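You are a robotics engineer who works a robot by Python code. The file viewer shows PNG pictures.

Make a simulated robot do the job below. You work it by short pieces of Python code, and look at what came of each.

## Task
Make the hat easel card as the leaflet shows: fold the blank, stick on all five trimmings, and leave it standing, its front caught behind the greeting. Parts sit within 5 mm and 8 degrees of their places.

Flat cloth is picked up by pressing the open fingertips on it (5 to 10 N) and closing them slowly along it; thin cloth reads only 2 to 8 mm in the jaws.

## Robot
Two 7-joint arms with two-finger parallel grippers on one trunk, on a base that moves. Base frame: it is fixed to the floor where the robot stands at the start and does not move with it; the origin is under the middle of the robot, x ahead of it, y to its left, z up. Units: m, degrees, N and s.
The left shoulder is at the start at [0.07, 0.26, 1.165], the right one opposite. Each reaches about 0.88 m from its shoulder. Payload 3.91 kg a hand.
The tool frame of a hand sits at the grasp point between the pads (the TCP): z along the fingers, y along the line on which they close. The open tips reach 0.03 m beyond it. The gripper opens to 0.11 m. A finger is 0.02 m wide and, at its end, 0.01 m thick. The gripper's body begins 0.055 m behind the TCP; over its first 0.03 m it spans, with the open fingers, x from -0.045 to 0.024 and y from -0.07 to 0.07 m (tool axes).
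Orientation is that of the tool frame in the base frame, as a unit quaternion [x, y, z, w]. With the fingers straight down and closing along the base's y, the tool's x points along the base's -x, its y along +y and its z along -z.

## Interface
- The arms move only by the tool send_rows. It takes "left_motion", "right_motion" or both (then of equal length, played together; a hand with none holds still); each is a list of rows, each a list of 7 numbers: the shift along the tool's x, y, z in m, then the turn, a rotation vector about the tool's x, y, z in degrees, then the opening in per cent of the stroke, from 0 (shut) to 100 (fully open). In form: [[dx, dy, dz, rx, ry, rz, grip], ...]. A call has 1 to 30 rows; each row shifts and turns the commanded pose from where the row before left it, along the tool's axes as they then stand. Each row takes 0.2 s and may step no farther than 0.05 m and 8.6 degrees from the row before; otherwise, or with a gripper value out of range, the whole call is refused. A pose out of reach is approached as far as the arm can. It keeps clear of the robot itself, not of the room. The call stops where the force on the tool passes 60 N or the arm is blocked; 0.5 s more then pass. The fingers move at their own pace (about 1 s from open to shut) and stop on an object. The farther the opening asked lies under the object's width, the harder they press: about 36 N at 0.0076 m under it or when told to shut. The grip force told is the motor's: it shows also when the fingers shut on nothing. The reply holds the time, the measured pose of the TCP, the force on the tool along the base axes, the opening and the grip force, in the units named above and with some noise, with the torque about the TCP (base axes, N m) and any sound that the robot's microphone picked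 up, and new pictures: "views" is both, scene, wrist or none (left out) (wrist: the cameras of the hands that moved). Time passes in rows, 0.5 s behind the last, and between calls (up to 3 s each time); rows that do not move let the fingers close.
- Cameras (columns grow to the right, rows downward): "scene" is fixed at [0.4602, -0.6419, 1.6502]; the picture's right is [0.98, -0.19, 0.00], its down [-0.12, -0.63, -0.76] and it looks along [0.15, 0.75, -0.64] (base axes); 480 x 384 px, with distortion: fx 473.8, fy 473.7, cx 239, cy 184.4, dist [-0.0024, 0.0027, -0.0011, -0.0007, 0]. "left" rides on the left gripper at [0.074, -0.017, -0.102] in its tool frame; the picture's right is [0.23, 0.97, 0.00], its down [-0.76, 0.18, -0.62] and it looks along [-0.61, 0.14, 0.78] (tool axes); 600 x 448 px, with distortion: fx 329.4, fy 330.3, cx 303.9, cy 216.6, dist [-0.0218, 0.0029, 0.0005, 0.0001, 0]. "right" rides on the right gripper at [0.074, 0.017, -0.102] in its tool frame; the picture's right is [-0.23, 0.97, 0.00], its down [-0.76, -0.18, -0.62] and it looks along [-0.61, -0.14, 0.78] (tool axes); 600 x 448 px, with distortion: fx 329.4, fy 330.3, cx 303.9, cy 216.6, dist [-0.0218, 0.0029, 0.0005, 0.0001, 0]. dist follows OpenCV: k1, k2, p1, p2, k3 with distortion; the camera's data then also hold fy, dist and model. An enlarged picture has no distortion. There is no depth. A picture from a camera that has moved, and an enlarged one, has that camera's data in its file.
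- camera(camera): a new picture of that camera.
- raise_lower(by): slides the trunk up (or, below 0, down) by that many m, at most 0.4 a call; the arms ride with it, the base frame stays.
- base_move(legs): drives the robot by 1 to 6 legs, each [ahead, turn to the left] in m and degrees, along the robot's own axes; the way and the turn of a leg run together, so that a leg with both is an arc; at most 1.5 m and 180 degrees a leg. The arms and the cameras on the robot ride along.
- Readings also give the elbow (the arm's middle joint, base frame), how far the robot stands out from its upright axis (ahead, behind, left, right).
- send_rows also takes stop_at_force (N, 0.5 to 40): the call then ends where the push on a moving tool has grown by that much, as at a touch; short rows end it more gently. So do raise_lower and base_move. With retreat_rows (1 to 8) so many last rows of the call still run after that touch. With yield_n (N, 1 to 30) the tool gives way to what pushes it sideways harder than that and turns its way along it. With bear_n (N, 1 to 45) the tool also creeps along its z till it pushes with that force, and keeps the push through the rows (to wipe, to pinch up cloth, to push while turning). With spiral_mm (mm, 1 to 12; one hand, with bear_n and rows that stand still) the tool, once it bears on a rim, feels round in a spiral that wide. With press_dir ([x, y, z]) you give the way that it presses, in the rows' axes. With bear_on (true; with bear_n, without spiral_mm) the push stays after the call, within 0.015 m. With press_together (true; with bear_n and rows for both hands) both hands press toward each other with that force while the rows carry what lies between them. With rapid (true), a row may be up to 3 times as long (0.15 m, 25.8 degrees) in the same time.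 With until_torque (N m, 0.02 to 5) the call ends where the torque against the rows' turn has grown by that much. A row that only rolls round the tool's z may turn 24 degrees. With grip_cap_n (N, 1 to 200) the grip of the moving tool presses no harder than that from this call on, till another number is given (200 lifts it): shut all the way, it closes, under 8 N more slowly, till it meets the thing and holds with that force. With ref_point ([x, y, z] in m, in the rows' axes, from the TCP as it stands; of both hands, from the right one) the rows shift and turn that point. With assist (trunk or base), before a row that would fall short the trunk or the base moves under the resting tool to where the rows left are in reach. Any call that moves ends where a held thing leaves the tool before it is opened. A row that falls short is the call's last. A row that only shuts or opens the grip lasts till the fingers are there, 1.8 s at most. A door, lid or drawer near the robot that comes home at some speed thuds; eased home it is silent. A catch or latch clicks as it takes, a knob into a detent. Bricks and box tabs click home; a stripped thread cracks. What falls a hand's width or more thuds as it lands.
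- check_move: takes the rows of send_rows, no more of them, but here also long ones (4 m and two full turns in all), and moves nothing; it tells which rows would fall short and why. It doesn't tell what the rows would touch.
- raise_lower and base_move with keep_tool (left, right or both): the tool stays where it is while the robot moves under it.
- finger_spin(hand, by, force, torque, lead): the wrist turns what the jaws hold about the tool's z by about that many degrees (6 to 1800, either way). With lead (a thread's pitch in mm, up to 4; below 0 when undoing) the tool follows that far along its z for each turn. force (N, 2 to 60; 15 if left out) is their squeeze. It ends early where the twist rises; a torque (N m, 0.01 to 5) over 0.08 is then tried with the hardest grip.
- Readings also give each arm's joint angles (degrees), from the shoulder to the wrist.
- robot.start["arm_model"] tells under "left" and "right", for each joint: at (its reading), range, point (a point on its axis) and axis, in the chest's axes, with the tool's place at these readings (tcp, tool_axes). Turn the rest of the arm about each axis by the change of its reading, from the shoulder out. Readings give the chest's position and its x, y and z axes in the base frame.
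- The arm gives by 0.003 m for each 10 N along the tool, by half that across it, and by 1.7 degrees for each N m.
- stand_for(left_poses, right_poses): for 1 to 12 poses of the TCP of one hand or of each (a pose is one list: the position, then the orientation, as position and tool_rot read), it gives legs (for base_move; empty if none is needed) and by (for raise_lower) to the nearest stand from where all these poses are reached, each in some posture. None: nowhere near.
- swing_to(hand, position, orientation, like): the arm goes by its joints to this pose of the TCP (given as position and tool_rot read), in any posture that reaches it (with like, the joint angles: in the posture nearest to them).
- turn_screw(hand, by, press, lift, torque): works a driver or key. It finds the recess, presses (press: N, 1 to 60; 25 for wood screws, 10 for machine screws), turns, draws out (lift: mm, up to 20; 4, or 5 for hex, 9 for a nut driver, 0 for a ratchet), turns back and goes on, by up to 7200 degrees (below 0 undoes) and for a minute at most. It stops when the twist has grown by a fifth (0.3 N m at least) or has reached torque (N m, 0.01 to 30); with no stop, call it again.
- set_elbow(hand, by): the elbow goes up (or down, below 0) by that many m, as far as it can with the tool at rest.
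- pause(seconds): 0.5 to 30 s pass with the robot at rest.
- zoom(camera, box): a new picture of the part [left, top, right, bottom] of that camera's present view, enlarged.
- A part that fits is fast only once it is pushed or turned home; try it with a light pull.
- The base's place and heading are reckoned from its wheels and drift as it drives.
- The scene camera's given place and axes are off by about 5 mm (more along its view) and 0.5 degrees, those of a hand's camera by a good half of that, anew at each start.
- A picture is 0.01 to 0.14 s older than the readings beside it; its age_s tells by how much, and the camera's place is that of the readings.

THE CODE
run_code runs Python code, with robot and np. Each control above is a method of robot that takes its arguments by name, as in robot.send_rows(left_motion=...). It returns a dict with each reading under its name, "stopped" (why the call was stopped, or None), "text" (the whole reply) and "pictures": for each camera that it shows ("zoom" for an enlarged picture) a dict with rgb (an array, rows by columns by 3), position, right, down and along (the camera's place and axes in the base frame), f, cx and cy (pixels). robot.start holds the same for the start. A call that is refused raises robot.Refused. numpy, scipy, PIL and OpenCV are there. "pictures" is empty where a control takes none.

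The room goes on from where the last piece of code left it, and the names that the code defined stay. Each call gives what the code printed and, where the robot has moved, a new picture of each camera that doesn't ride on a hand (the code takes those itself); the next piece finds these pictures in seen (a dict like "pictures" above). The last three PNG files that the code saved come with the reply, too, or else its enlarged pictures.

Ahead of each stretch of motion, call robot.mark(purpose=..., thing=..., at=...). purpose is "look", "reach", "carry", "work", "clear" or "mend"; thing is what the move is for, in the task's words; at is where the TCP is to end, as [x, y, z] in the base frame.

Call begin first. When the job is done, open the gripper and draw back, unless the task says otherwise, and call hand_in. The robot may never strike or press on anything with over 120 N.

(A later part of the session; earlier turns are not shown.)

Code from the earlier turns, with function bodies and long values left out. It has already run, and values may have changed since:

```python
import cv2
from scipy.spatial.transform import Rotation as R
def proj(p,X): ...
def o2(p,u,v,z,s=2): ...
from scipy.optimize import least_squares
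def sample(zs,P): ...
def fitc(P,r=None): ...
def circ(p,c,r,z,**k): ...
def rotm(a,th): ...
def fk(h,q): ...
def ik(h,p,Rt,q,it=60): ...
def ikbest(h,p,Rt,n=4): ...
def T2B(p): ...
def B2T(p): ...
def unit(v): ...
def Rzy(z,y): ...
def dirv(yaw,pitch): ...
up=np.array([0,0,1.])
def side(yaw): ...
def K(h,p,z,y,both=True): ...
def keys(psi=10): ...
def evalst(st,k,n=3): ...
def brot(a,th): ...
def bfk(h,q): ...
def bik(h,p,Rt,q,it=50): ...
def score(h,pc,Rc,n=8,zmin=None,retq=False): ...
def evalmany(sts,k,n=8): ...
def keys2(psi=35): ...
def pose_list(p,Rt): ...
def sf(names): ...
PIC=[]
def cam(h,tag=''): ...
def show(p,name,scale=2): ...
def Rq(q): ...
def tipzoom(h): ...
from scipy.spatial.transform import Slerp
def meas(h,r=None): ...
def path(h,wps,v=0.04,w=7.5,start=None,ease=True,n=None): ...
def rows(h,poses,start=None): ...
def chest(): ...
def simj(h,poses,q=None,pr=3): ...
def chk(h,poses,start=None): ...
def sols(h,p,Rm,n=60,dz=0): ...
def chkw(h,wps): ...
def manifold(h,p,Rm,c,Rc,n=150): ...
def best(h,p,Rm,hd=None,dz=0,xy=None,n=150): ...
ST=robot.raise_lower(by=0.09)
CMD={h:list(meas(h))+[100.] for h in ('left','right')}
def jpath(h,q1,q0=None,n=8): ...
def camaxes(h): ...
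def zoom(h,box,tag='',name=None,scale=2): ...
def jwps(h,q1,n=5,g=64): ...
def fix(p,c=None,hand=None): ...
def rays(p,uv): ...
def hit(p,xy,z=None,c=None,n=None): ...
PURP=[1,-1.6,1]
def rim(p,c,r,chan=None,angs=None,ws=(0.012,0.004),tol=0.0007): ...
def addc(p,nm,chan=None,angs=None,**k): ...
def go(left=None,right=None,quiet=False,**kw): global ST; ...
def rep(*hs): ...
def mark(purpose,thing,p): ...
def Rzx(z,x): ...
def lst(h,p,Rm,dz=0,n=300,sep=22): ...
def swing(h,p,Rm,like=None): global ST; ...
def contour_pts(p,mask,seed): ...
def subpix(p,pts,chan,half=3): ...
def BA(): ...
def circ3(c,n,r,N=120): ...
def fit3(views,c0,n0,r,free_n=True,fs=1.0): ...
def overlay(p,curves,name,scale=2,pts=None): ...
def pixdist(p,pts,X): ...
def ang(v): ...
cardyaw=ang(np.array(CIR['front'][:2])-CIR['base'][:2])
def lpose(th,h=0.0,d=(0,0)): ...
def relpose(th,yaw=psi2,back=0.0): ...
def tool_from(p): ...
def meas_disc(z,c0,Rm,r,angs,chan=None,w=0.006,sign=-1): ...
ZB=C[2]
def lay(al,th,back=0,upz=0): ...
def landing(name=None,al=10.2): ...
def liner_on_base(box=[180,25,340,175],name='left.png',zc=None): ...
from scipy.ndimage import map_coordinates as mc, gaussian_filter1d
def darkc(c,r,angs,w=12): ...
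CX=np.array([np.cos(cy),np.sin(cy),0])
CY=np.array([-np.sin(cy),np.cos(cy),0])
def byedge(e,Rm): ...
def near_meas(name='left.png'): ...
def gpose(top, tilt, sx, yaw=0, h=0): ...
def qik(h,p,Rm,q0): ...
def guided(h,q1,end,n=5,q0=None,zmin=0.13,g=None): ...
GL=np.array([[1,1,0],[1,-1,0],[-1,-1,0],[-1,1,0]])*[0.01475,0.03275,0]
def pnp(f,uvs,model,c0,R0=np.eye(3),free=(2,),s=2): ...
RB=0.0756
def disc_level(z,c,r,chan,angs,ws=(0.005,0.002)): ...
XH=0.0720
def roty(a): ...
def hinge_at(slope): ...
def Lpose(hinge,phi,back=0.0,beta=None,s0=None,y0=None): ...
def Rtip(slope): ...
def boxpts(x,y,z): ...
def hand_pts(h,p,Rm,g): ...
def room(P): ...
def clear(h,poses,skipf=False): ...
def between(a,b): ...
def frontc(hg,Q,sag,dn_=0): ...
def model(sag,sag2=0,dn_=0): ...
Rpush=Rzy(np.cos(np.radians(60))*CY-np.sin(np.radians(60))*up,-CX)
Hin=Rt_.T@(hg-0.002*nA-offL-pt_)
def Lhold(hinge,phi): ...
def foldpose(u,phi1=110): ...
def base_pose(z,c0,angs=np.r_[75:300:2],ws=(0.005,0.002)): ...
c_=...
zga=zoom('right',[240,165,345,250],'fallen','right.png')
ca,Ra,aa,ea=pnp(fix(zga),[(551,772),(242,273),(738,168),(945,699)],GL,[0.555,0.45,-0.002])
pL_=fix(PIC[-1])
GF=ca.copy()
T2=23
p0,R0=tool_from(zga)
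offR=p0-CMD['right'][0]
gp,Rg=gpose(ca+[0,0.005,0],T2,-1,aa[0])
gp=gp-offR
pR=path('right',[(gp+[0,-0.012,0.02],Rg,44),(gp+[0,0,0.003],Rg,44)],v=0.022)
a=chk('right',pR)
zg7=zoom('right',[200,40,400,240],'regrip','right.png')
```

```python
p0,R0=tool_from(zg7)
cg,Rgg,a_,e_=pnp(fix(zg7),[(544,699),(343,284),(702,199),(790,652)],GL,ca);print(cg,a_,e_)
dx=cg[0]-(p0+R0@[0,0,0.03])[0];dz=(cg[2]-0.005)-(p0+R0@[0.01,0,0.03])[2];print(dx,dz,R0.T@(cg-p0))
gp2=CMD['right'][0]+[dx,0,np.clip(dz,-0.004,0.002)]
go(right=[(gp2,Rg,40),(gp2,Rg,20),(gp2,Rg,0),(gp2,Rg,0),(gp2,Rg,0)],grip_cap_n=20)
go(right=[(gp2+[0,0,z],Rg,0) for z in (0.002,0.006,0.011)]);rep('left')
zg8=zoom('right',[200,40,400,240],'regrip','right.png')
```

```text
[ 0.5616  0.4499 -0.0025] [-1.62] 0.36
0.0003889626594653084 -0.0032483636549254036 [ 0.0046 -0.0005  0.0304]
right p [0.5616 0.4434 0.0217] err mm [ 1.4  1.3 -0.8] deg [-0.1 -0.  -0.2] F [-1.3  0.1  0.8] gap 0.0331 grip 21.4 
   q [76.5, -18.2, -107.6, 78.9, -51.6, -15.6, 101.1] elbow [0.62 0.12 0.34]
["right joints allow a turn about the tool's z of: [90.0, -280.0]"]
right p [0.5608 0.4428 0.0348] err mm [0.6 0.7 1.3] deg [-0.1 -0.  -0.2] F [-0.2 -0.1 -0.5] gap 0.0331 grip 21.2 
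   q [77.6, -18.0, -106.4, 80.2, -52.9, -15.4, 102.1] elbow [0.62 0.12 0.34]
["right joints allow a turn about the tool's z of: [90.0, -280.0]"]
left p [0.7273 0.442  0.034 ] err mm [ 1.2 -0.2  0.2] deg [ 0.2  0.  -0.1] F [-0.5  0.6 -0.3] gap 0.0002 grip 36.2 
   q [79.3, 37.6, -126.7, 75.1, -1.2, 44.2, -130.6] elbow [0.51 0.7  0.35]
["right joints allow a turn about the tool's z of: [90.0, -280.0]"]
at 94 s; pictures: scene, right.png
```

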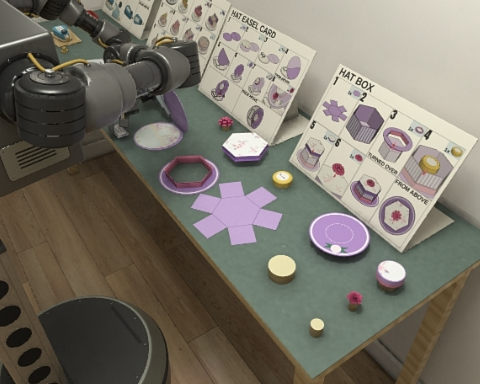

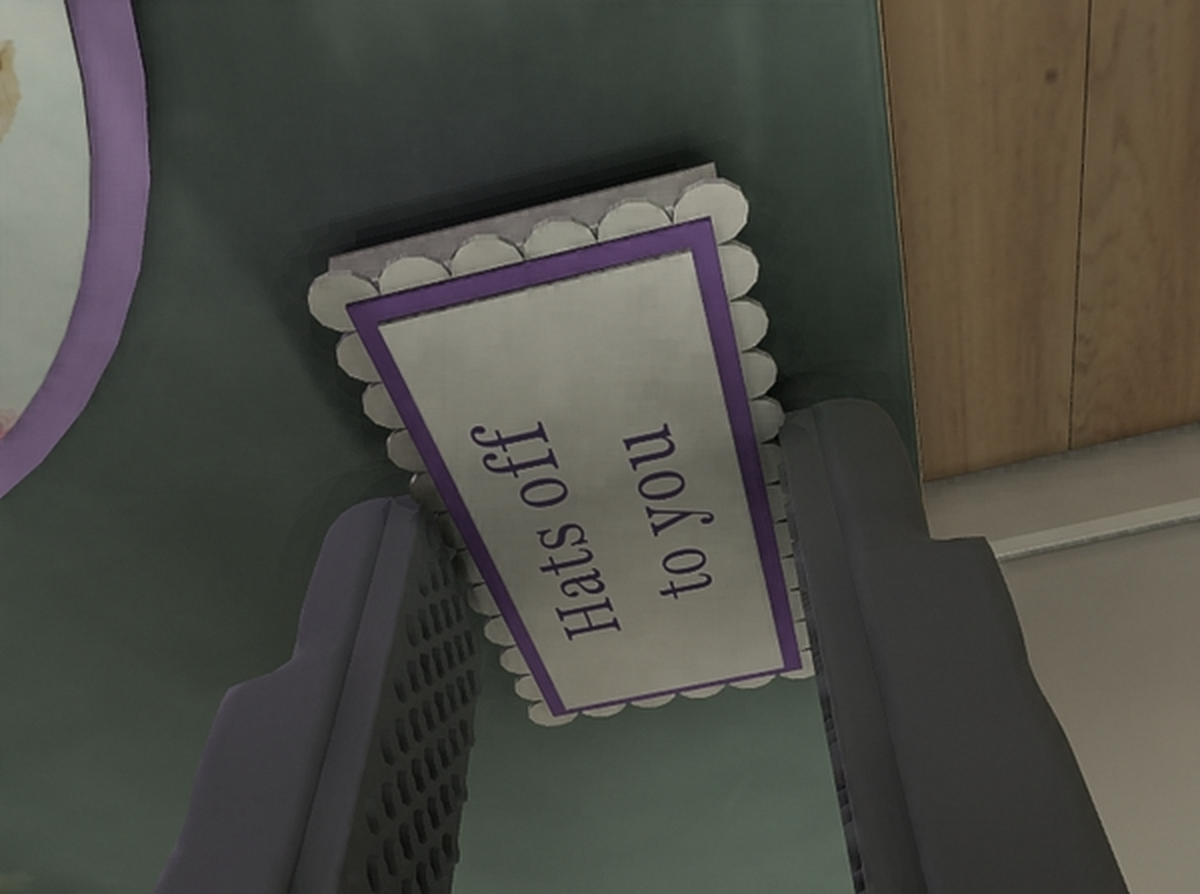

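```python
GUV=[(553,716),(346,304),(711,217),(802,668)]
p0,R0=tool_from(zg8);cg,Rgg,a_,e_=pnp(fix(zg8),GUV,GL,ca+[0,0,0.011],free=(0,1,2));print(cg,a_,e_)
Gin=R0.T@(cg-p0);offR=p0-CMD['right'][0];print(Gin,offR)
Cb=np.array([c_[0],c_[1],ZB]);GT=Cb-0.0382*CX+[0,0,0.0068]
Rgt=R.from_euler('z',cardyaw-a_[2],degrees=True).as_matrix()@Rg;gt=GT-Rgt@Gin-offR
pR=path('right',[((CMD['right'][0]+gt)/2+[0,0,0.014],Rgt,0),(gt+[0,0,0.006],Rgt,0)],v=0.02);print(len(pR),chk('right',pR),min(between(tuple(CMD['left']),p) for p in pR))
mark('carry','greeting',gt)
go(right=pR)
zw=zoom('right',[0,0,400,300],'greetplace','right.png');zg6=zoom('right',[200,40,400,240],'greet');fw=fix(zw)
cb,e,ub=disc_level(zw,Cb,RB,PURP,np.r_[-90:-35:2,45:90:2,180:250:2]);print('base',cb,e,len(ub))
cg,Rgg,a_,e_=pnp(fix(zg6),GUV,GL,GT,free=(0,1,2));print('greeting',cg,a_,e_)
err=cg-(cb-0.0382*CX)-[0,0,0.0068];print('error mm',err*1000)
zgc=zoom('left',[340,0,600,270],'greetplace','left.png')
```

```text
[0.561  0.4501 0.0095] [-0.04  0.06 -1.48] 0.29
[0.004  0.0003 0.0274] [0.0008 0.001  0.0027]
6 every row is in reach 49
right p [0.6181 0.3655 0.0298] err mm [ 0.5 -1.5  0.9] deg [-0.1 -0.  -0.3] F [-0.2 -0.6 -0.1] gap 0.0331 grip 21.1 
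   q [78.8, -5.2, -107.1, 87.3, -50.2, -13.9, 96.2] elbow [0.65 0.04 0.35]
["right joints allow a turn about the tool's z of: [90.0, -290.0]"]
base [ 0.656   0.373  -0.0075] [0.27 0.82] 55
greeting [0.6184 0.3742 0.0035] [-0.1   0.1  -1.55] 0.29
error mm [0.5999 0.2759 4.2242]
at 96 s; pictures: scene, right.png, left.png
```

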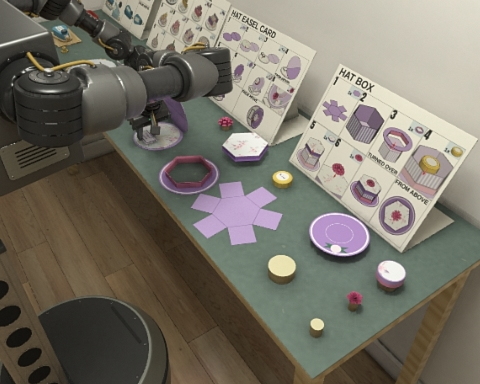

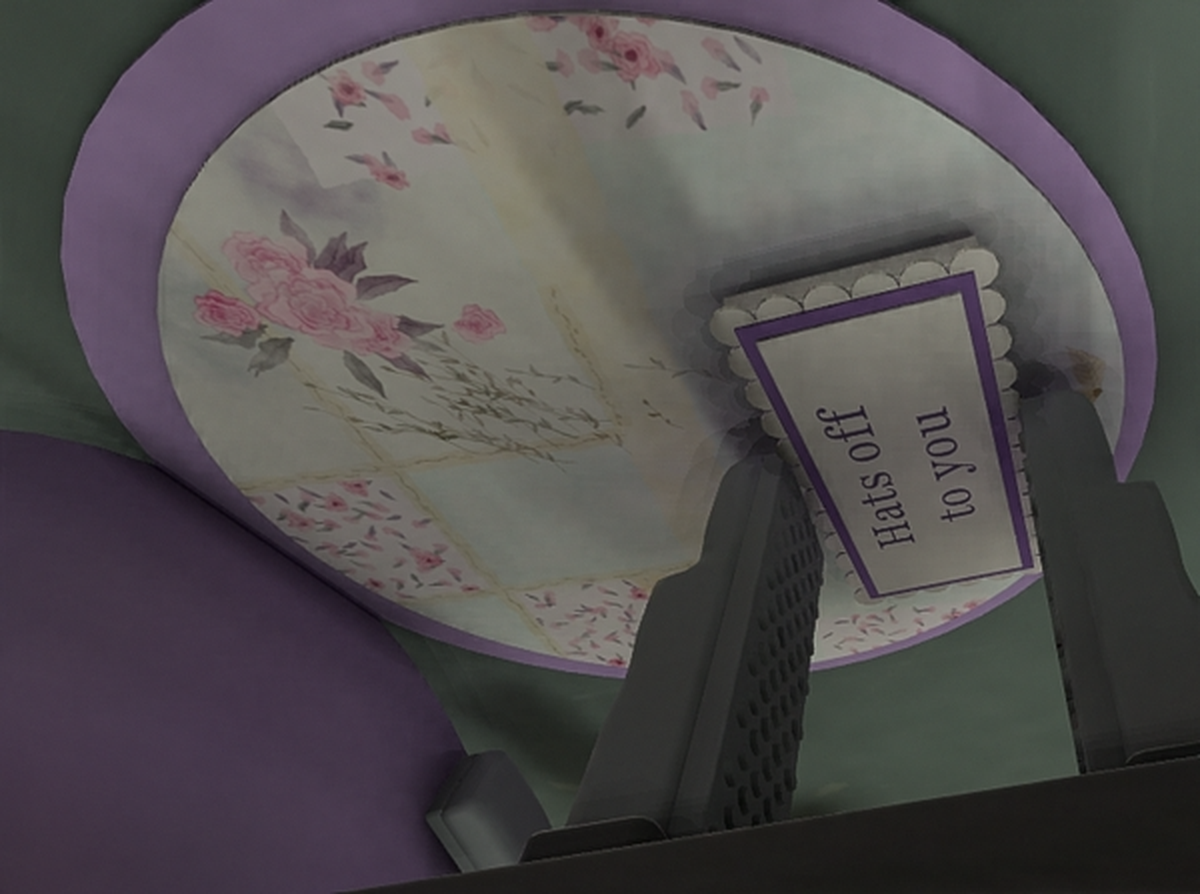

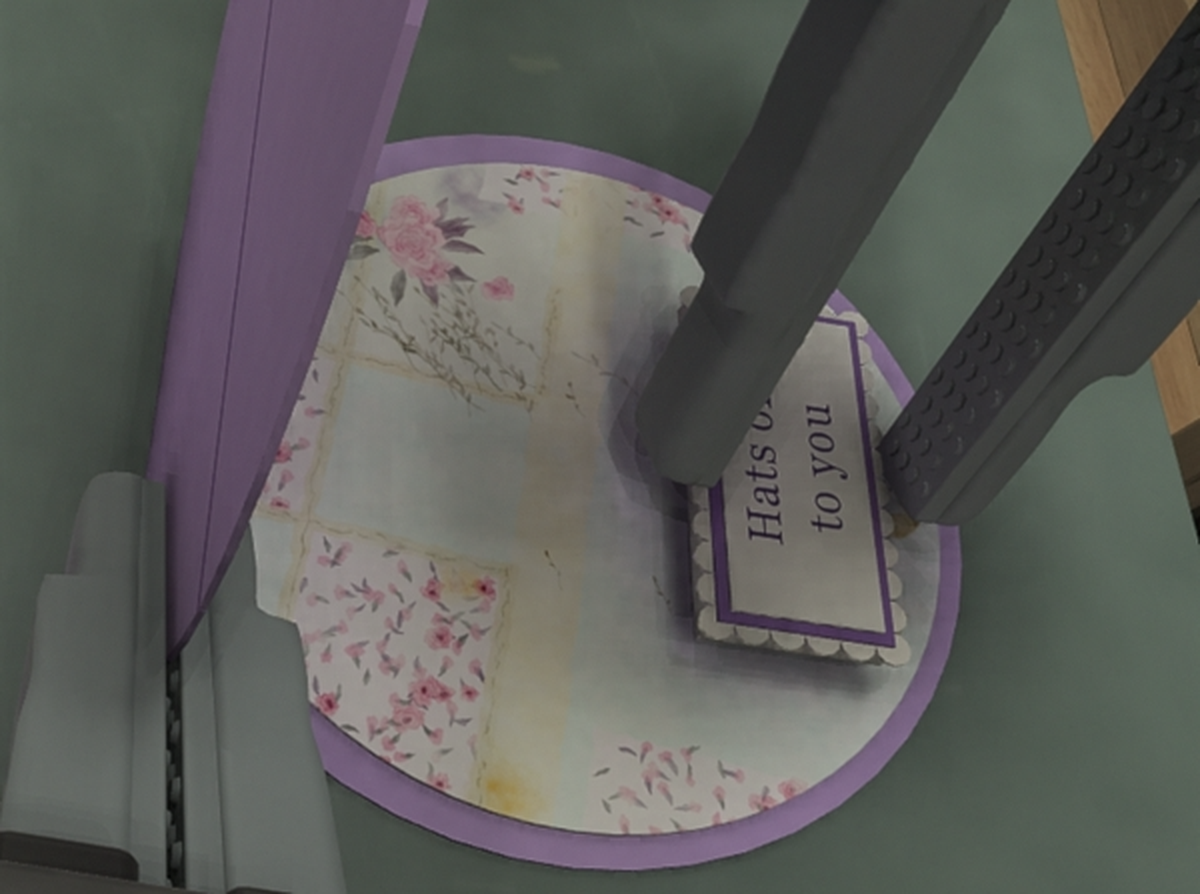

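```python
ph=CMD['right'][0].copy();sh=np.array([-0.0007,-0.0003,0])
seq=[(ph+sh*min(1,(i+1)/2)-[0,0,z],Rgt,0) for i,z in enumerate((0.002,0.004,0.0055,0.007,0.0082)+(0.0088,)*10)]
mark('work','greeting (press on)',seq[-1][0])
go(right=seq);rep('left')
zgc=zoom('left',[340,0,600,270],'greetplace','left.png')
```

```text
right p [0.6187 0.3679 0.0244] err mm [1.8 1.3 4.3] deg [ 0.2  0.  -0.4] F [ 0.6 -0.9  7.5] gap 0.0331 grip 21.5 
   q [78.2, -5.2, -107.4, 86.8, -49.7, -14.2, 95.5] elbow [0.65 0.04 0.34]
["right joints allow a turn about the tool's z of: [100.0, -290.0]"]
left p [0.7272 0.4419 0.0341] err mm [ 1.  -0.4  0.3] deg [ 0.3 -0.1 -0. ] F [ 0.5  1.  -0.4] gap 0.0002 grip 36.1 
   q [79.2, 37.5, -126.7, 74.9, -1.1, 44.1, -130.7] elbow [0.52 0.7  0.35]
["right joints allow a turn about the tool's z of: [100.0, -290.0]"]
at 99 s; pictures: scene, left.png
```

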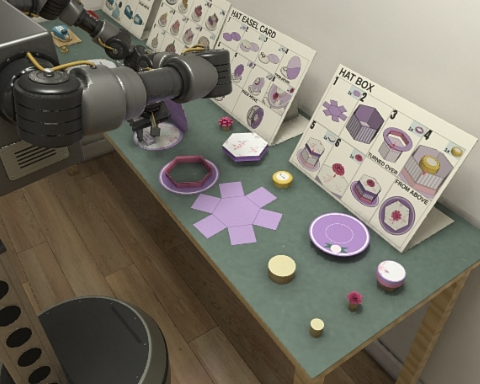

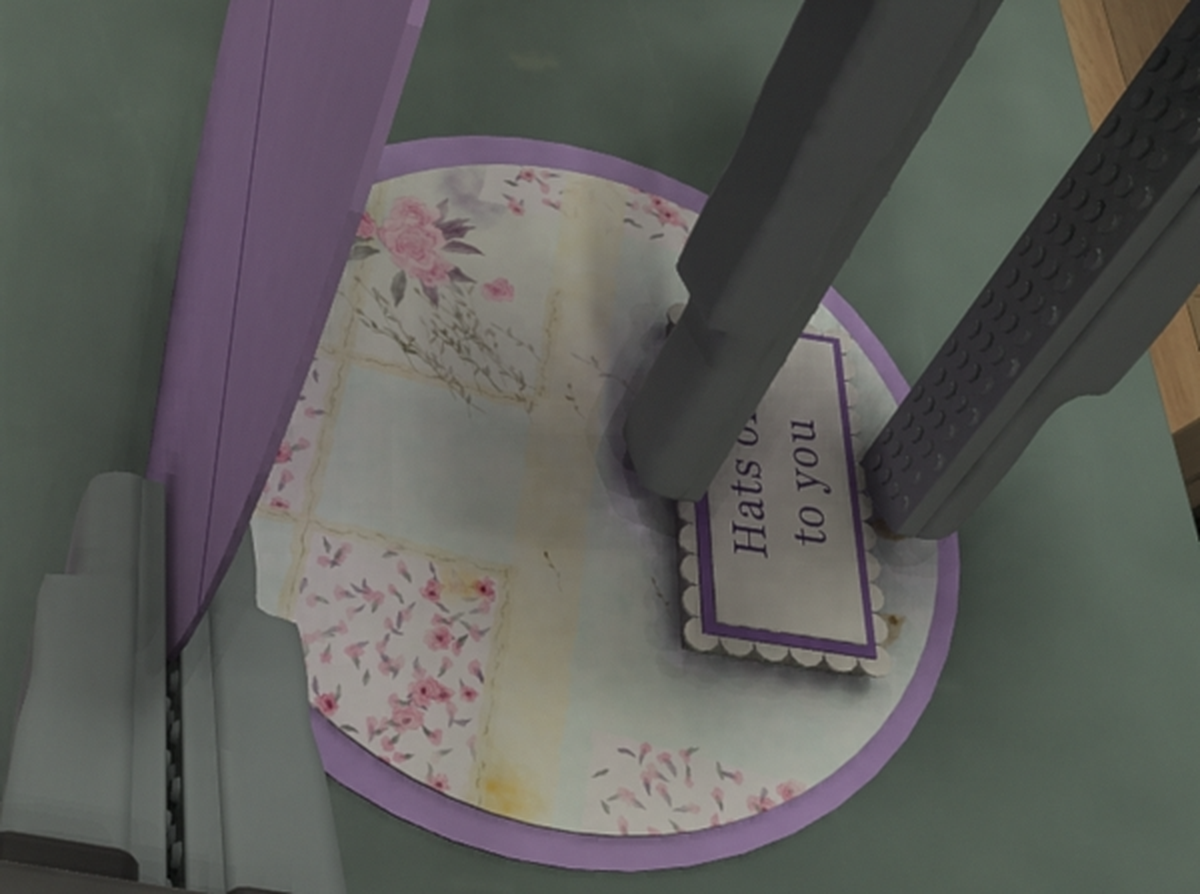

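```python
HL=CMD['left'][0]+CMD['left'][1]@Hin      # hinge as the left arm's commands see it
def cardp(x,y,z): return Cb+x*CX+y*CY+z*up
offR=np.array([0.0006,0.0005,0.0012])
def rtip(x,y,z,Rm=None,g=0):
    Rm=Rpush if Rm is None else Rm;return cardp(x,y,z)-0.03*Rm[:,2]-offR,Rm,g
def apex(phi): return np.array([XH+XH*np.cos(np.radians(phi)),XH*np.sin(np.radians(phi))])
def pushB(th,phi,r=0.052,lift=0.0):
    t=np.radians(th);b=np.array([np.cos(t),np.sin(t)]);n=np.array([np.sin(t),-np.cos(t)])
    h=0.0105*abs(np.sin(t))+0.0055*abs(np.cos(t))+0.0004+lift;q=apex(phi)+r*b+h*n;return rtip(q[0],0.015,q[1])
p_=CMD['right'][0].copy()
rel=[(p_+[0,0,0.0022],Rgt,0),(p_+[0,0,0.0026],Rgt,40),(p_+[0,0,0.003],Rgt,42),(p_+[0,0,0.003],Rgt,42)]
Rmid=Slerp([0,1],R.from_matrix([Rgt,Rpush]))(0.5).as_matrix()
PH=108
w=[rtip(-0.038,-0.015,0.04,Rmid,40),rtip(-0.025,-0.07,0.112,g=10),rtip(0.055,-0.078,0.135),rtip(0.082,-0.02,0.128),pushB(100,100,lift=0.008)]
pR=rel+path('right',w,start=rel[-1],v=0.032)
n0=len(pR)
ths=np.r_[106,113,np.arange(122,212,10),217,220]
pR+=[pushB(t,PH) for t in ths]
pL=[tuple(CMD['left'])]*(n0-4)+[Lhold(HL+[0,0,0.0005],96+(PH-96)*u) for u in (0.15,0.4,0.65,0.9,1)]
a,b=chk('right',pR),chk('left',pL[n0-5:]);print(len(pR),a,b,clear('right',pR),min(between(pL[min(i,len(pL)-1)],pR[i]) for i in range(len(pR))))
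if a.startswith('every') and b.startswith('every'):
    mark('clear','greeting',pR[n0-1][0]);go(left=pL[:n0],right=pR[:n0])
    show(cam('left','preB'),'left.png');show(cam('right','preB'),'right.png')
```

```text
29 every row is in reach every row is in reach {'f-table': (-1, 0)} 45
left p [0.7187 0.4426 0.0327] err mm [ 0.5  0.1 -0. ] deg [-0.1  0.3 -0.1] F [ 0.5 -0.1  0.2] gap 0.0002 grip 36.3 
   q [78.9, 40.9, -127.2, 81.1, 3.6, 36.9, -138.9] elbow [0.5  0.72 0.35]
right p [0.7269 0.3711 0.1443] err mm [ 1.1 -0.8  1.9] deg [-0.2  0.  -0.1] F [-0.2  0.5 -0.9] gap 0.0 grip 27.7 
   q [89.8, -0.6, -100.4, 77.6, -49.9, 3.7, 88.0] elbow [0.67 0.01 0.42]
["left joints allow a turn about the tool's z of: [40.0, -360.0]", "right joints allow a turn about the tool's z of: [100.0, -290.0]"]
at 103 s; pictures: scene, left.png, right.png
```

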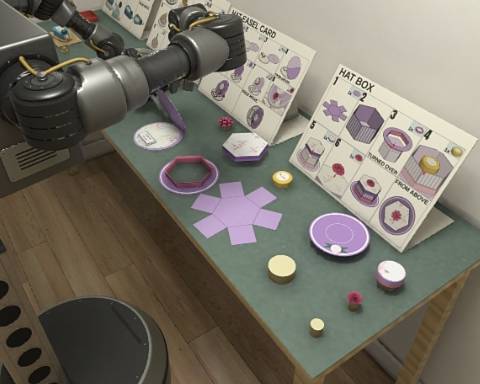

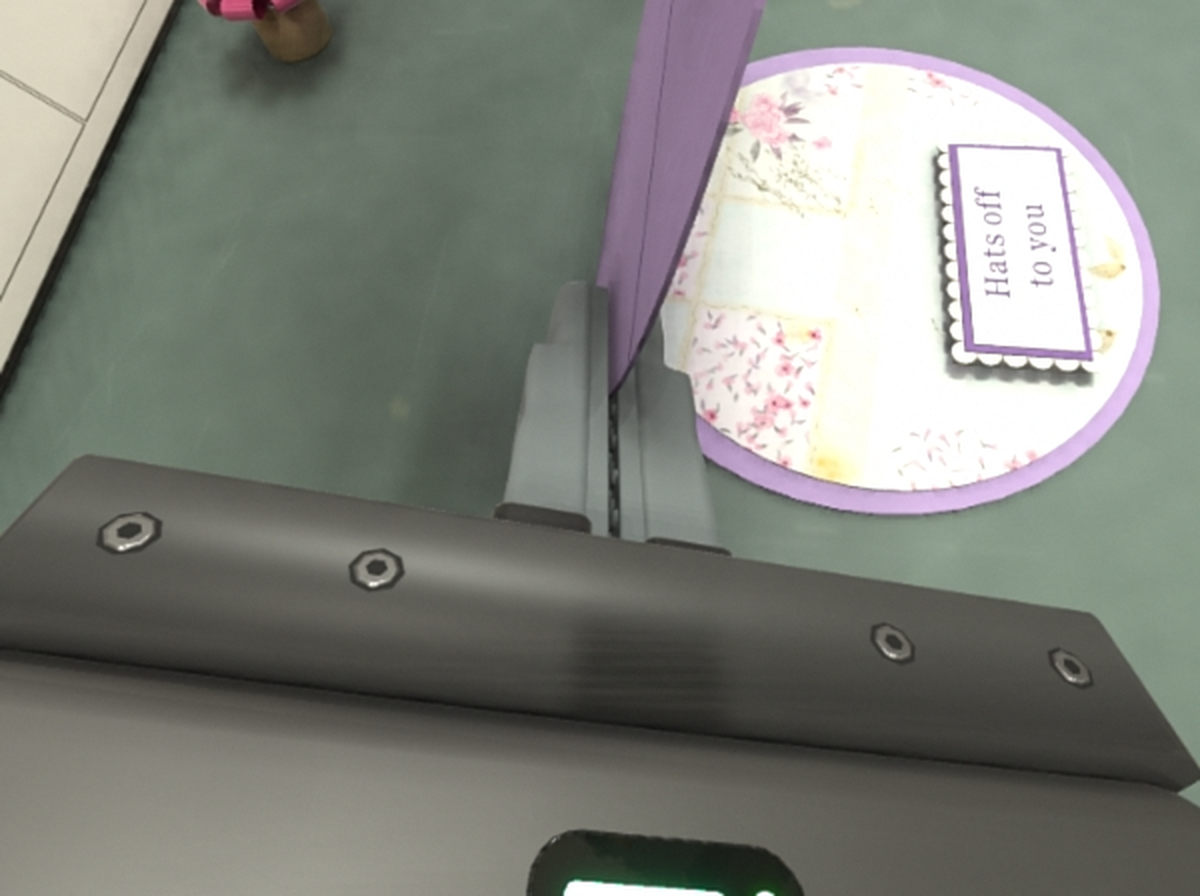

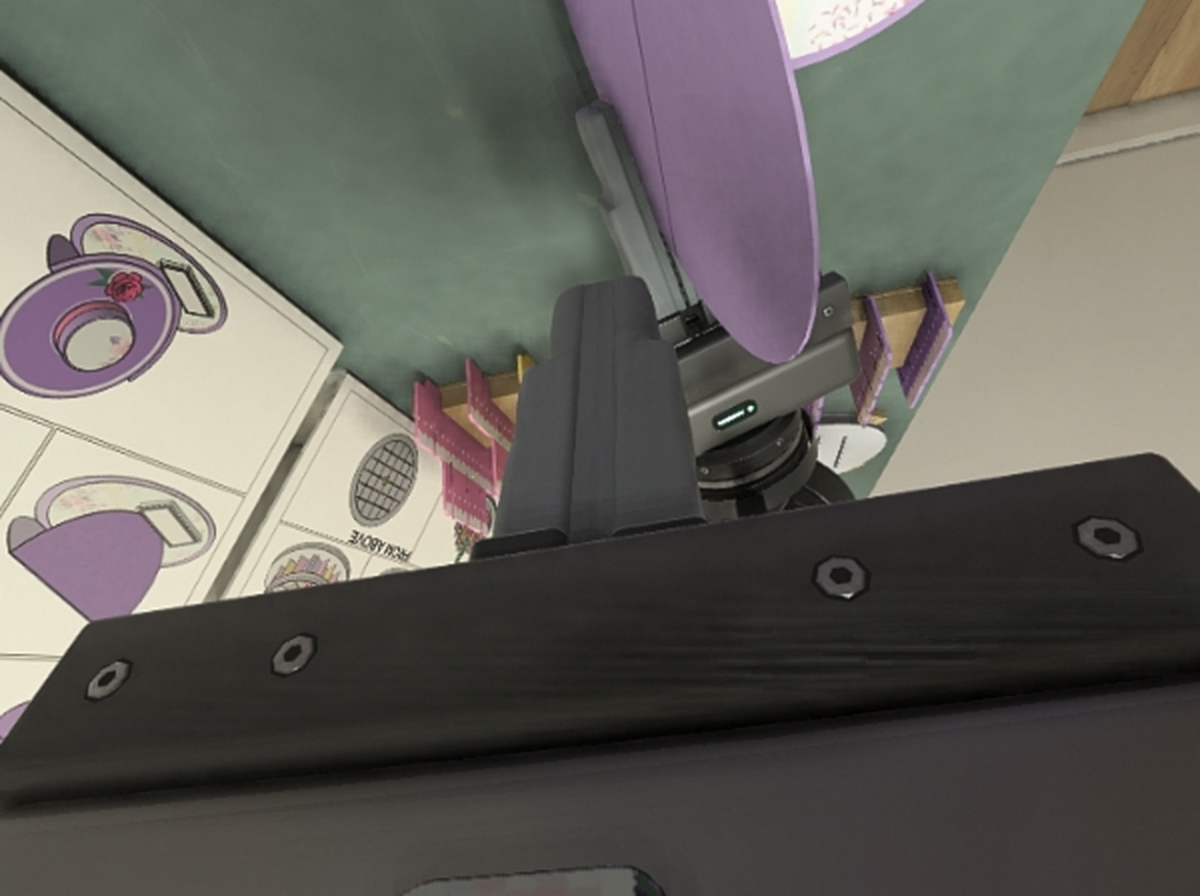

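```python
LF1=zoom('right',[0,95,130,210],'leaf');LF2=zoom('right',[0,225,120,315],'leaf')
zq_=zoom('left',[340,0,600,270],'chk');c_,n_=base_pose(zq_,Cb)
mark('work','blank (fold the middle score)',pR[-1][0])
go(right=pR[n0:]);rep('left');print(ST['right_torque'],ST['left_torque'])
show(cam('left','B'),'left.png');show(cam('right','B'),'right.png');zsB=zoom('scene',[115,70,225,158],'B','z1.png')
```

```text
centre [ 0.6576  0.3749 -0.0081] slope 0.4 roll -0.2 front z -0.0087 hinge [ 0.7296  0.3731 -0.0075] [0.07 0.44]
right p [0.6608 0.3741 0.0616] err mm [2.3 0.6 1. ] deg [-0.   0.  -0.1] F [0.1 0.6 1. ] gap 0.0 grip 28.1 
   q [81.4, -1.0, -104.9, 86.1, -44.4, -9.1, 90.8] elbow [0.66 0.01 0.36]
["right joints allow a turn about the tool's z of: [110.0, -290.0]"]
left p [0.7188 0.4418 0.0334] err mm [ 0.5 -0.7  0.7] deg [-0.1  0.3 -0.1] F [-0.2 -0.   0.4] gap 0.0002 grip 36.6 
   q [79.1, 40.9, -127.2, 81.2, 3.6, 36.8, -138.8] elbow [0.5  0.72 0.35]
["right joints allow a turn about the tool's z of: [110.0, -290.0]"]
[0.0, 0.01, 0.02] [0.04, -0.01, -0.02]
at 105 s; pictures: scene, left.png, right.png, z1.png
```

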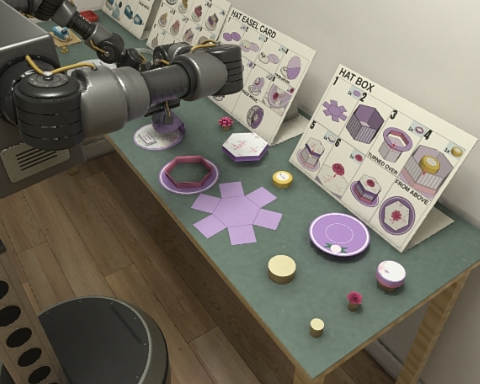

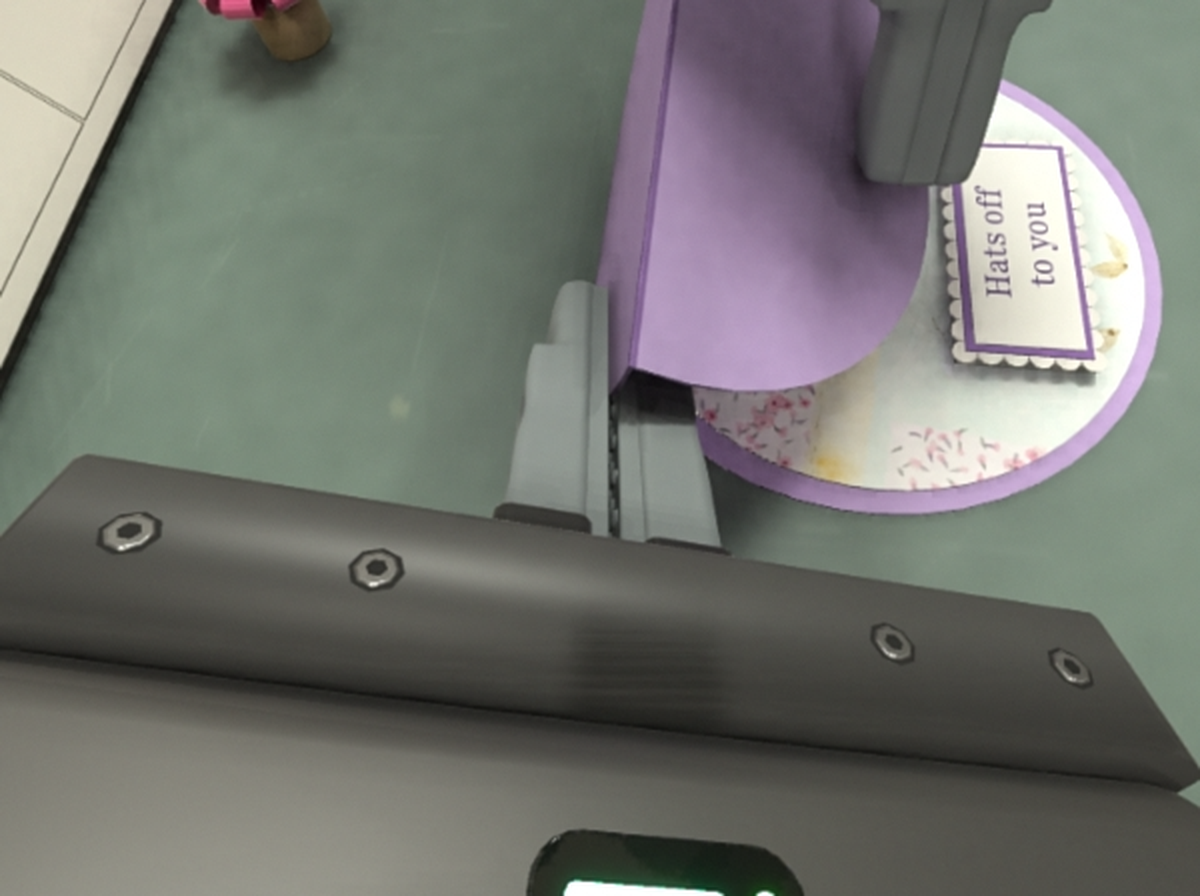

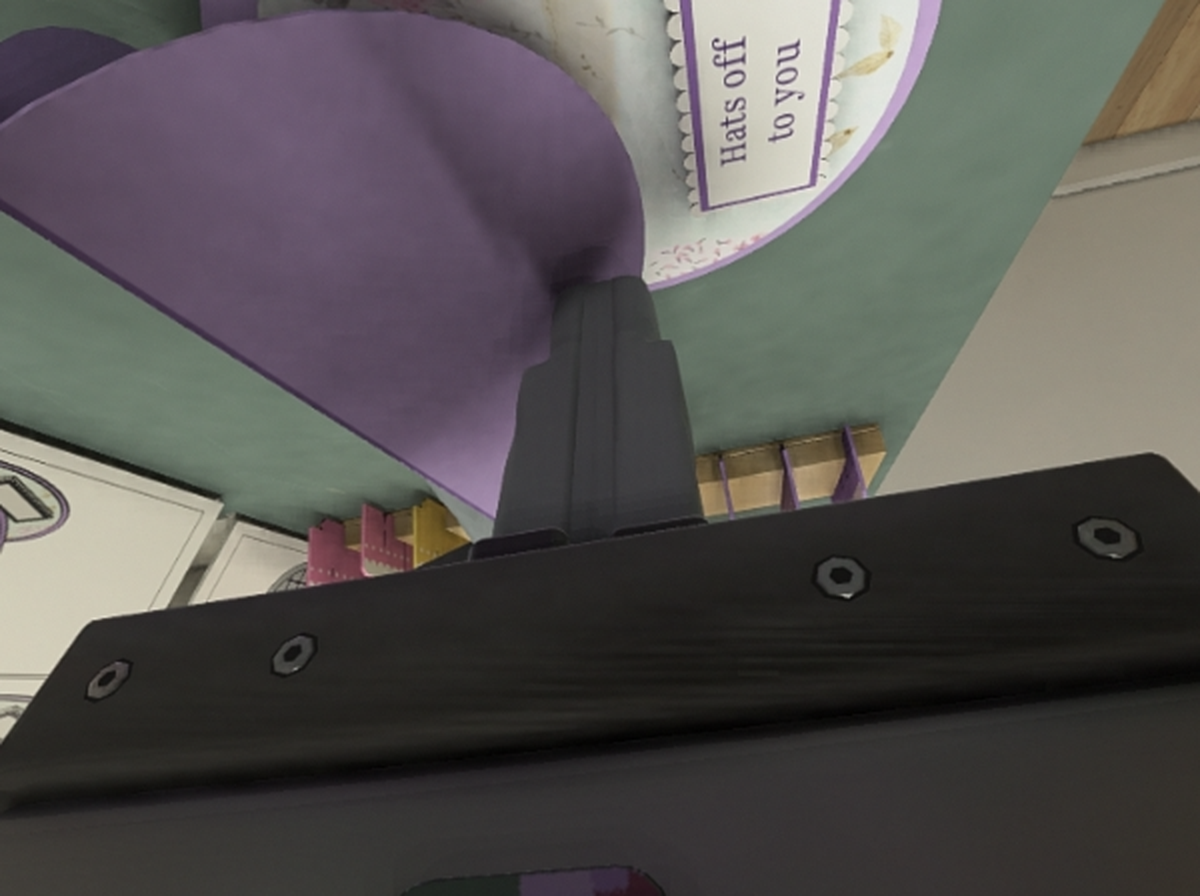

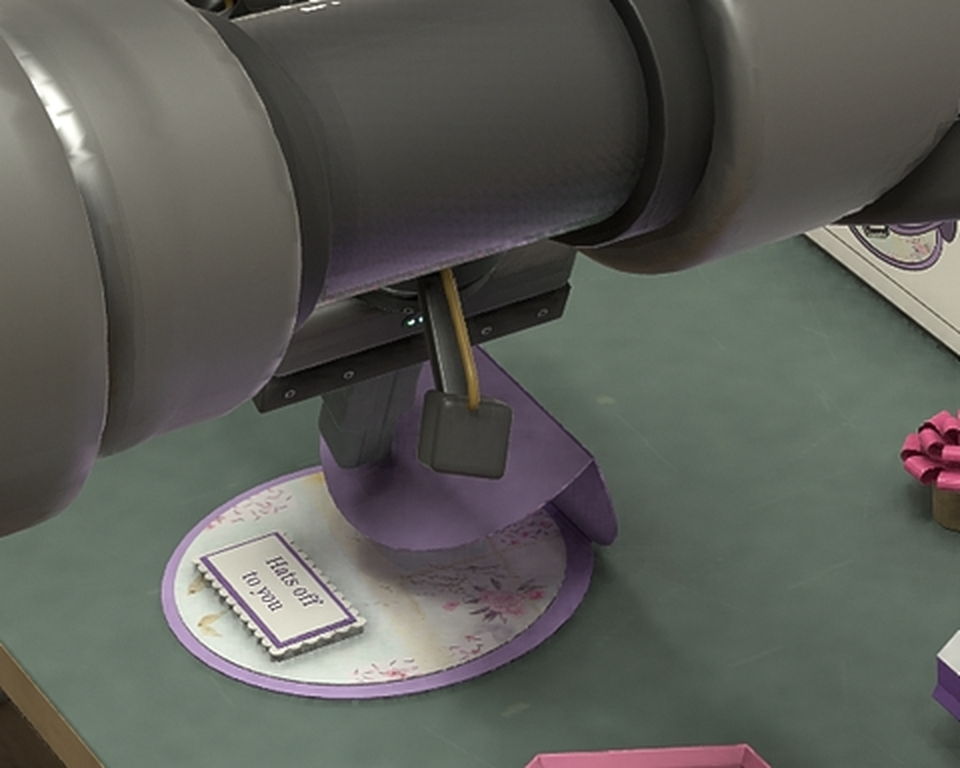

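```python
def card_frames(P):
    """P: x,y,z,yaw,slope,phi,psi -> origins and axes of base, A, B"""
    y=np.radians(P[3]);ex=np.array([np.cos(y),np.sin(y),0]);ey=np.array([-np.sin(y),np.cos(y),0])
    d=lambda t:ex*np.cos(np.radians(t))+up*np.sin(np.radians(t))
    c=np.array(P[:3]);b0=d(P[4]);h=c+XH*b0;a=d(P[4]+P[5]);m=h+XH*a;b=d(P[4]+P[5]+P[6])
    return dict(c=c,ex=b0,ey=ey,h=h,a=a,m=m,b=b,nb=np.cross(ey,b),na=np.cross(ey,a))
def curve(P,which,t):
    F_=card_frames(P);t=np.radians(np.asarray(t,float))[:,None]
    if which=='base': return F_['c']+RB*(np.cos(t)*F_['ex']+np.sin(t)*F_['ey'])
    if which=='B': return F_['m']+0.0004*F_['nb']+RB*(np.cos(t)*F_['b']+np.sin(t)*F_['ey'])
    if which=='A': return F_['m']+0.0004*F_['na']+RB*(-np.cos(t)*F_['a']+np.sin(t)*F_['ey'])
    if which=='ridge': return F_['m']+RB*np.sin(t)*F_['ey']
def fitcurves(gen,P0,free,views,ws=(14,5,3),scale=None,ret=False):
    """views: list of (zoom, [(which, ts), ...]); gen(P,which,ts) gives 3D points"""
    P=np.array(P0,float);fs=[fix(z) for z,_ in views];free=list(free)
    labs=[cv2.GaussianBlur(cv2.cvtColor(np.asarray(z['rgb']).astype('uint8'),cv2.COLOR_RGB2LAB).astype('float32'),(0,0),0.7)*np.float32([0.6,1.5,1.5]) for z,_ in views]
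    for w in ws:
        obs=[]
        for f,lab,(z,cs) in zip(fs,labs,views):
            H,W=lab.shape[:2]
            for which,ts in cs:
                ts=np.asarray(ts,float);uv=proj(f,gen(P,which,ts));tg=proj(f,gen(P,which,ts+0.2))-uv;tg/=np.linalg.norm(tg,axis=1)[:,None];n=np.c_[-tg[:,1],tg[:,0]]
                s=np.arange(-w-1,w+1.01,0.2);S=(uv[:,None]+s[None,:,None]*n[:,None]).astype('float32')
                pr_=cv2.remap(lab,S[...,0],S[...,1],cv2.INTER_LINEAR,borderMode=cv2.BORDER_REPLICATE)
                gm=np.linalg.norm(gaussian_filter1d(pr_,3,axis=1,order=1),axis=2)*np.exp(-0.5*(s/w)**2);k=gm.argmax(1)
                ok=(uv[:,0]>3)&(uv[:,0]<W-4)&(uv[:,1]>3)&(uv[:,1]<H-4)&(gm.max(1)>0.25)
                obs.append((f,which,ts[ok],(uv+s[k][:,None]*n)[ok],n[ok]))
        def res(x):
            Q_=P.copy();Q_[free]=x;return np.concatenate([((proj(f,gen(Q_,wh,ts))-u)*n).sum(1) for f,wh,ts,u,n in obs if len(ts)])
        r=least_squares(res,P[free],x_scale=[0.001 if i<3 else 0.5 for i in free] if scale is None else scale,loss='cauchy',f_scale=max(0.5,w/6));P[free]=r.x
    print('fit',P.round(4),'n',len(r.fun),'median px %.2f, inliers %.2f'%(np.median(np.abs(r.fun)),(np.abs(r.fun)<1).mean()))
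    return P
def drawcard(z,P,name,extra=[]):
    overlay(fix(z),[curve(P,'base',np.arange(18,343,2)),curve(P,'B',np.arange(-90,91,2)),curve(P,'A',np.r_[-90:-17:2,18:91:2]),curve(P,'ridge',np.arange(-90,91,4))]+extra,name)
zB=zoom('left',[290,0,600,270],'B')
PC=fitcurves(curve,[c_[0],c_[1],c_[2],cardyaw,0.3,107.7,111],(0,1,2,4,5,6),[(zB,[('base',np.r_[85:215:3]),('B',np.r_[8:80:2]),('ridge',np.r_[-10:75:4])])])
drawcard(zB,PC,'a.png')
mark('clear','blank',pushB(200,PH,lift=0.004)[0])
go(right=[pushB(214,PH,lift=0.001),pushB(206,PH,lift=0.003),pushB(200,PH,lift=0.004)])
zB2=zoom('left',[290,0,600,270],'B')
PC2=fitcurves(curve,PC-[0,0,0,0,0,0,5],(0,1,2,4,5,6),[(zB2,[('base',np.r_[85:215:3]),('B',np.r_[12:80:2]),('ridge',np.r_[-10:75:4])])],ws=(30,14,5,3))
drawcard(zB2,PC2,'b.png')
```

```text
fit [  0.6532   0.372   -0.0146  -1.376    0.9716 102.1683 111.8754] n 95 median px 0.31, inliers 0.84
right p [0.653 0.374 0.081] err mm [0.8 0.3 1.1] deg [-0.   0.  -0.1] F [0.8 0.8 0.1] gap 0.0 grip 27.5 
   q [83.1, -0.6, -103.3, 89.1, -46.5, -9.7, 93.5] elbow [0.67 0.01 0.37]
["right joints allow a turn about the tool's z of: [100.0, -290.0]"]
fit [  0.6554   0.3731  -0.0115  -1.376    1.5713 103.6548  88.0873] n 93 median px 0.34, inliers 0.83
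at 106 s; pictures: scene, a.png, b.png
```

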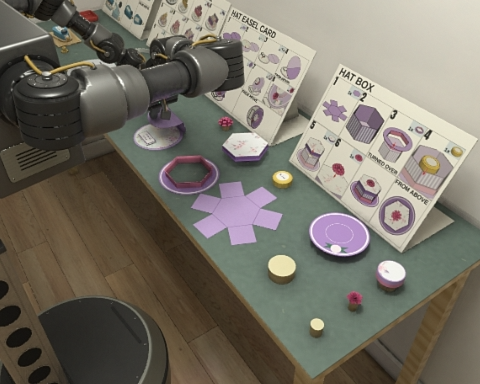

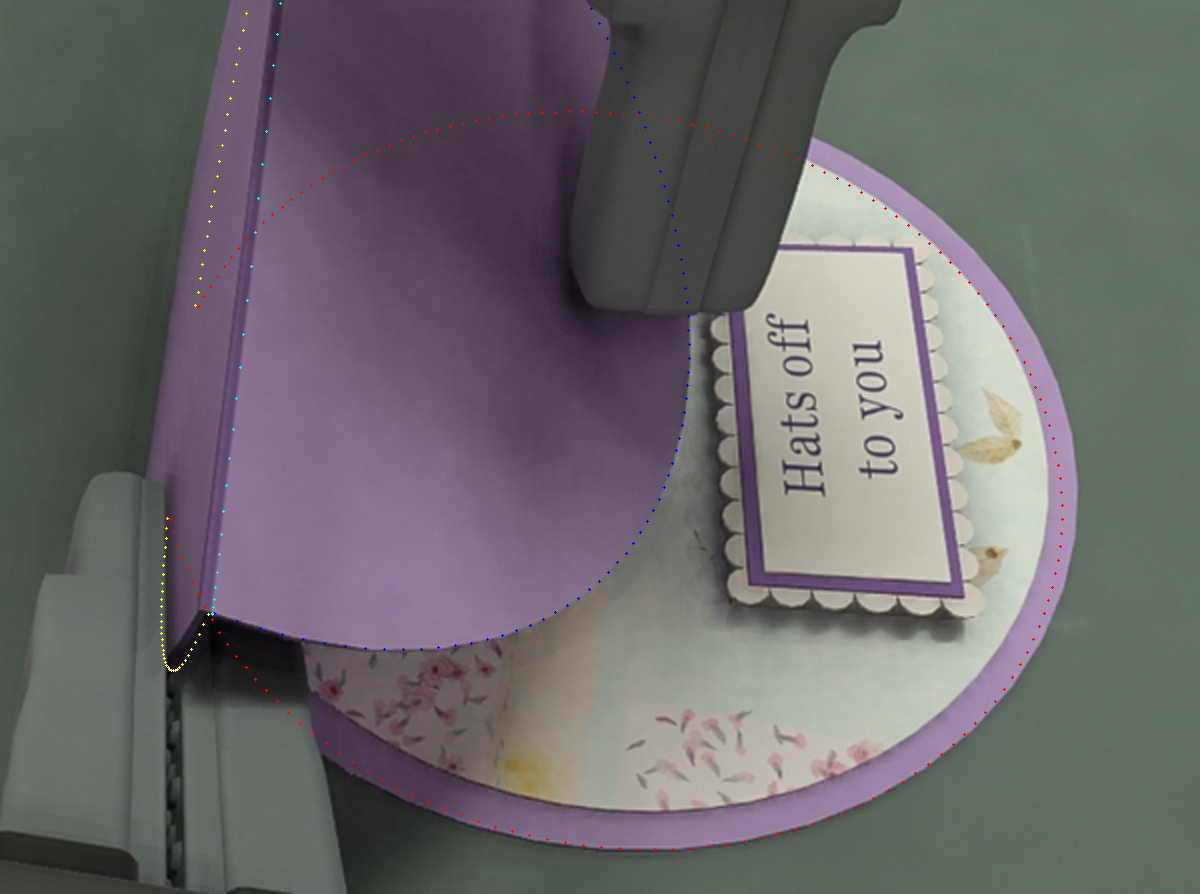

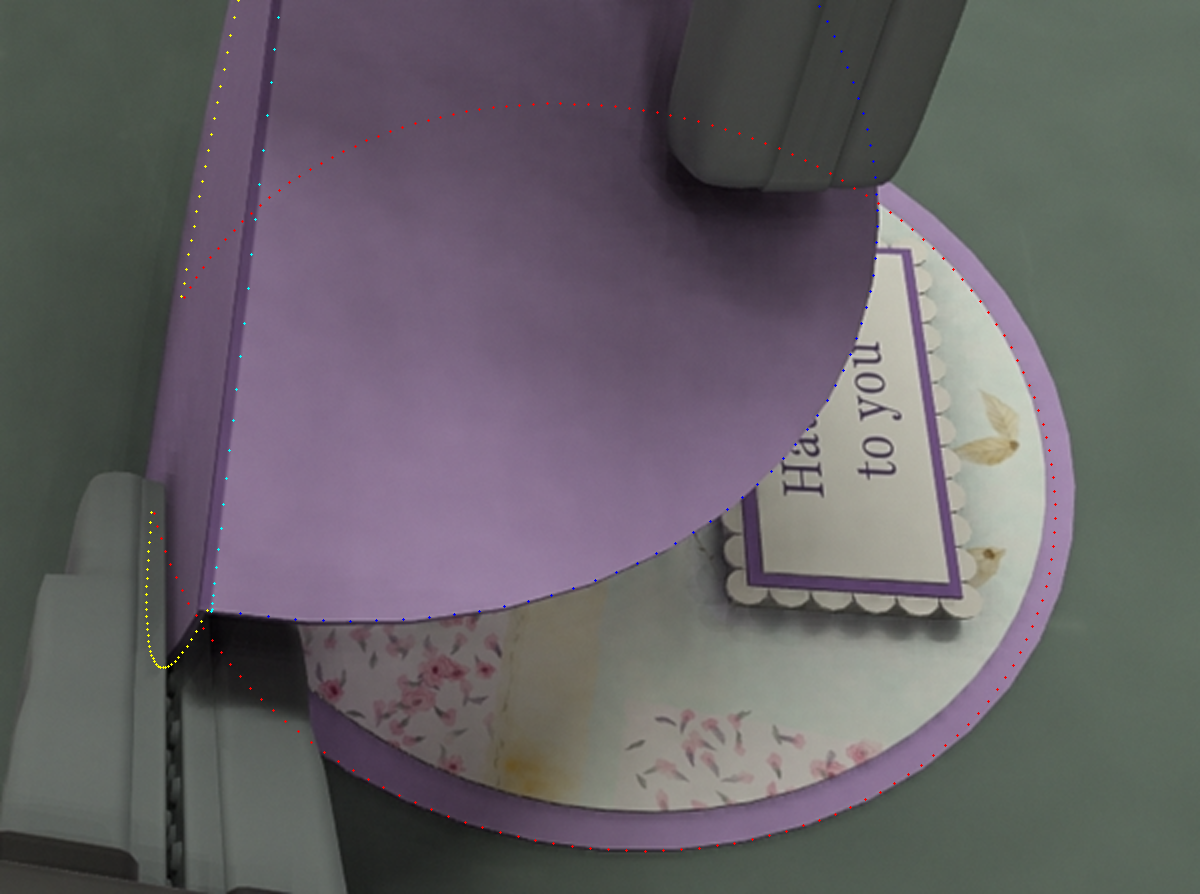

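```python
s=cam('scene','c1');l=cam('left','c1');r=cam('right','c1')
show(s,'s.png',2);show(l,'l.png',1.6);show(r,'r.png',1.6)
print(ST['text'])
```

```text
t: 106.4
left_position: [0.4864, 0.6892, 0.8637]
left_tool_rot: [0.677, -0.543, 0.468, 0.166]
left_force: [0.6, -0.1, -0.1]
left_torque: [-0.01, -0.03, 0.0]
left_finger_gap: 0.0002
left_gripper_force: 35.4
left_joint angles: [79.1, 40.9, -127.2, 81.2, 3.6, 36.9, -138.8]
left_elbow: [0.1776, 0.8547, 1.1776]
right_position: [0.4529, 0.601, 0.911]
right_tool_rot: [0.799, -0.542, -0.214, -0.145]
right_force: [0.4, 1.0, 0.1]
right_torque: [0.0, 0.02, -0.02]
right_finger_gap: 0.0
right_gripper_force: 27.5
right_joint angles: [83.1, -0.6, -103.3, 89.1, -46.5, -9.7, 93.5]
right_elbow: [0.6076, 0.2767, 1.2004]
right joints allow a turn about the tool's z of: [100.0, -290.0]
trunk travel left (down, up): [-0.765, 0.175]
robot x, y, heading: [0.1094, 0.2459, 29.9]
stands out: [0.608, 0.284, 0.572, 0.323]
chest position: [0.1065, 0.2483, 1.2518]
chest axes: [[0.8669, 0.4985, -0.0002], [-0.4985, 0.8669, -0.0002], [0.0001, 0.0002, 1.0]]
at 106 s; pictures: s.png, l.png, r.png
```

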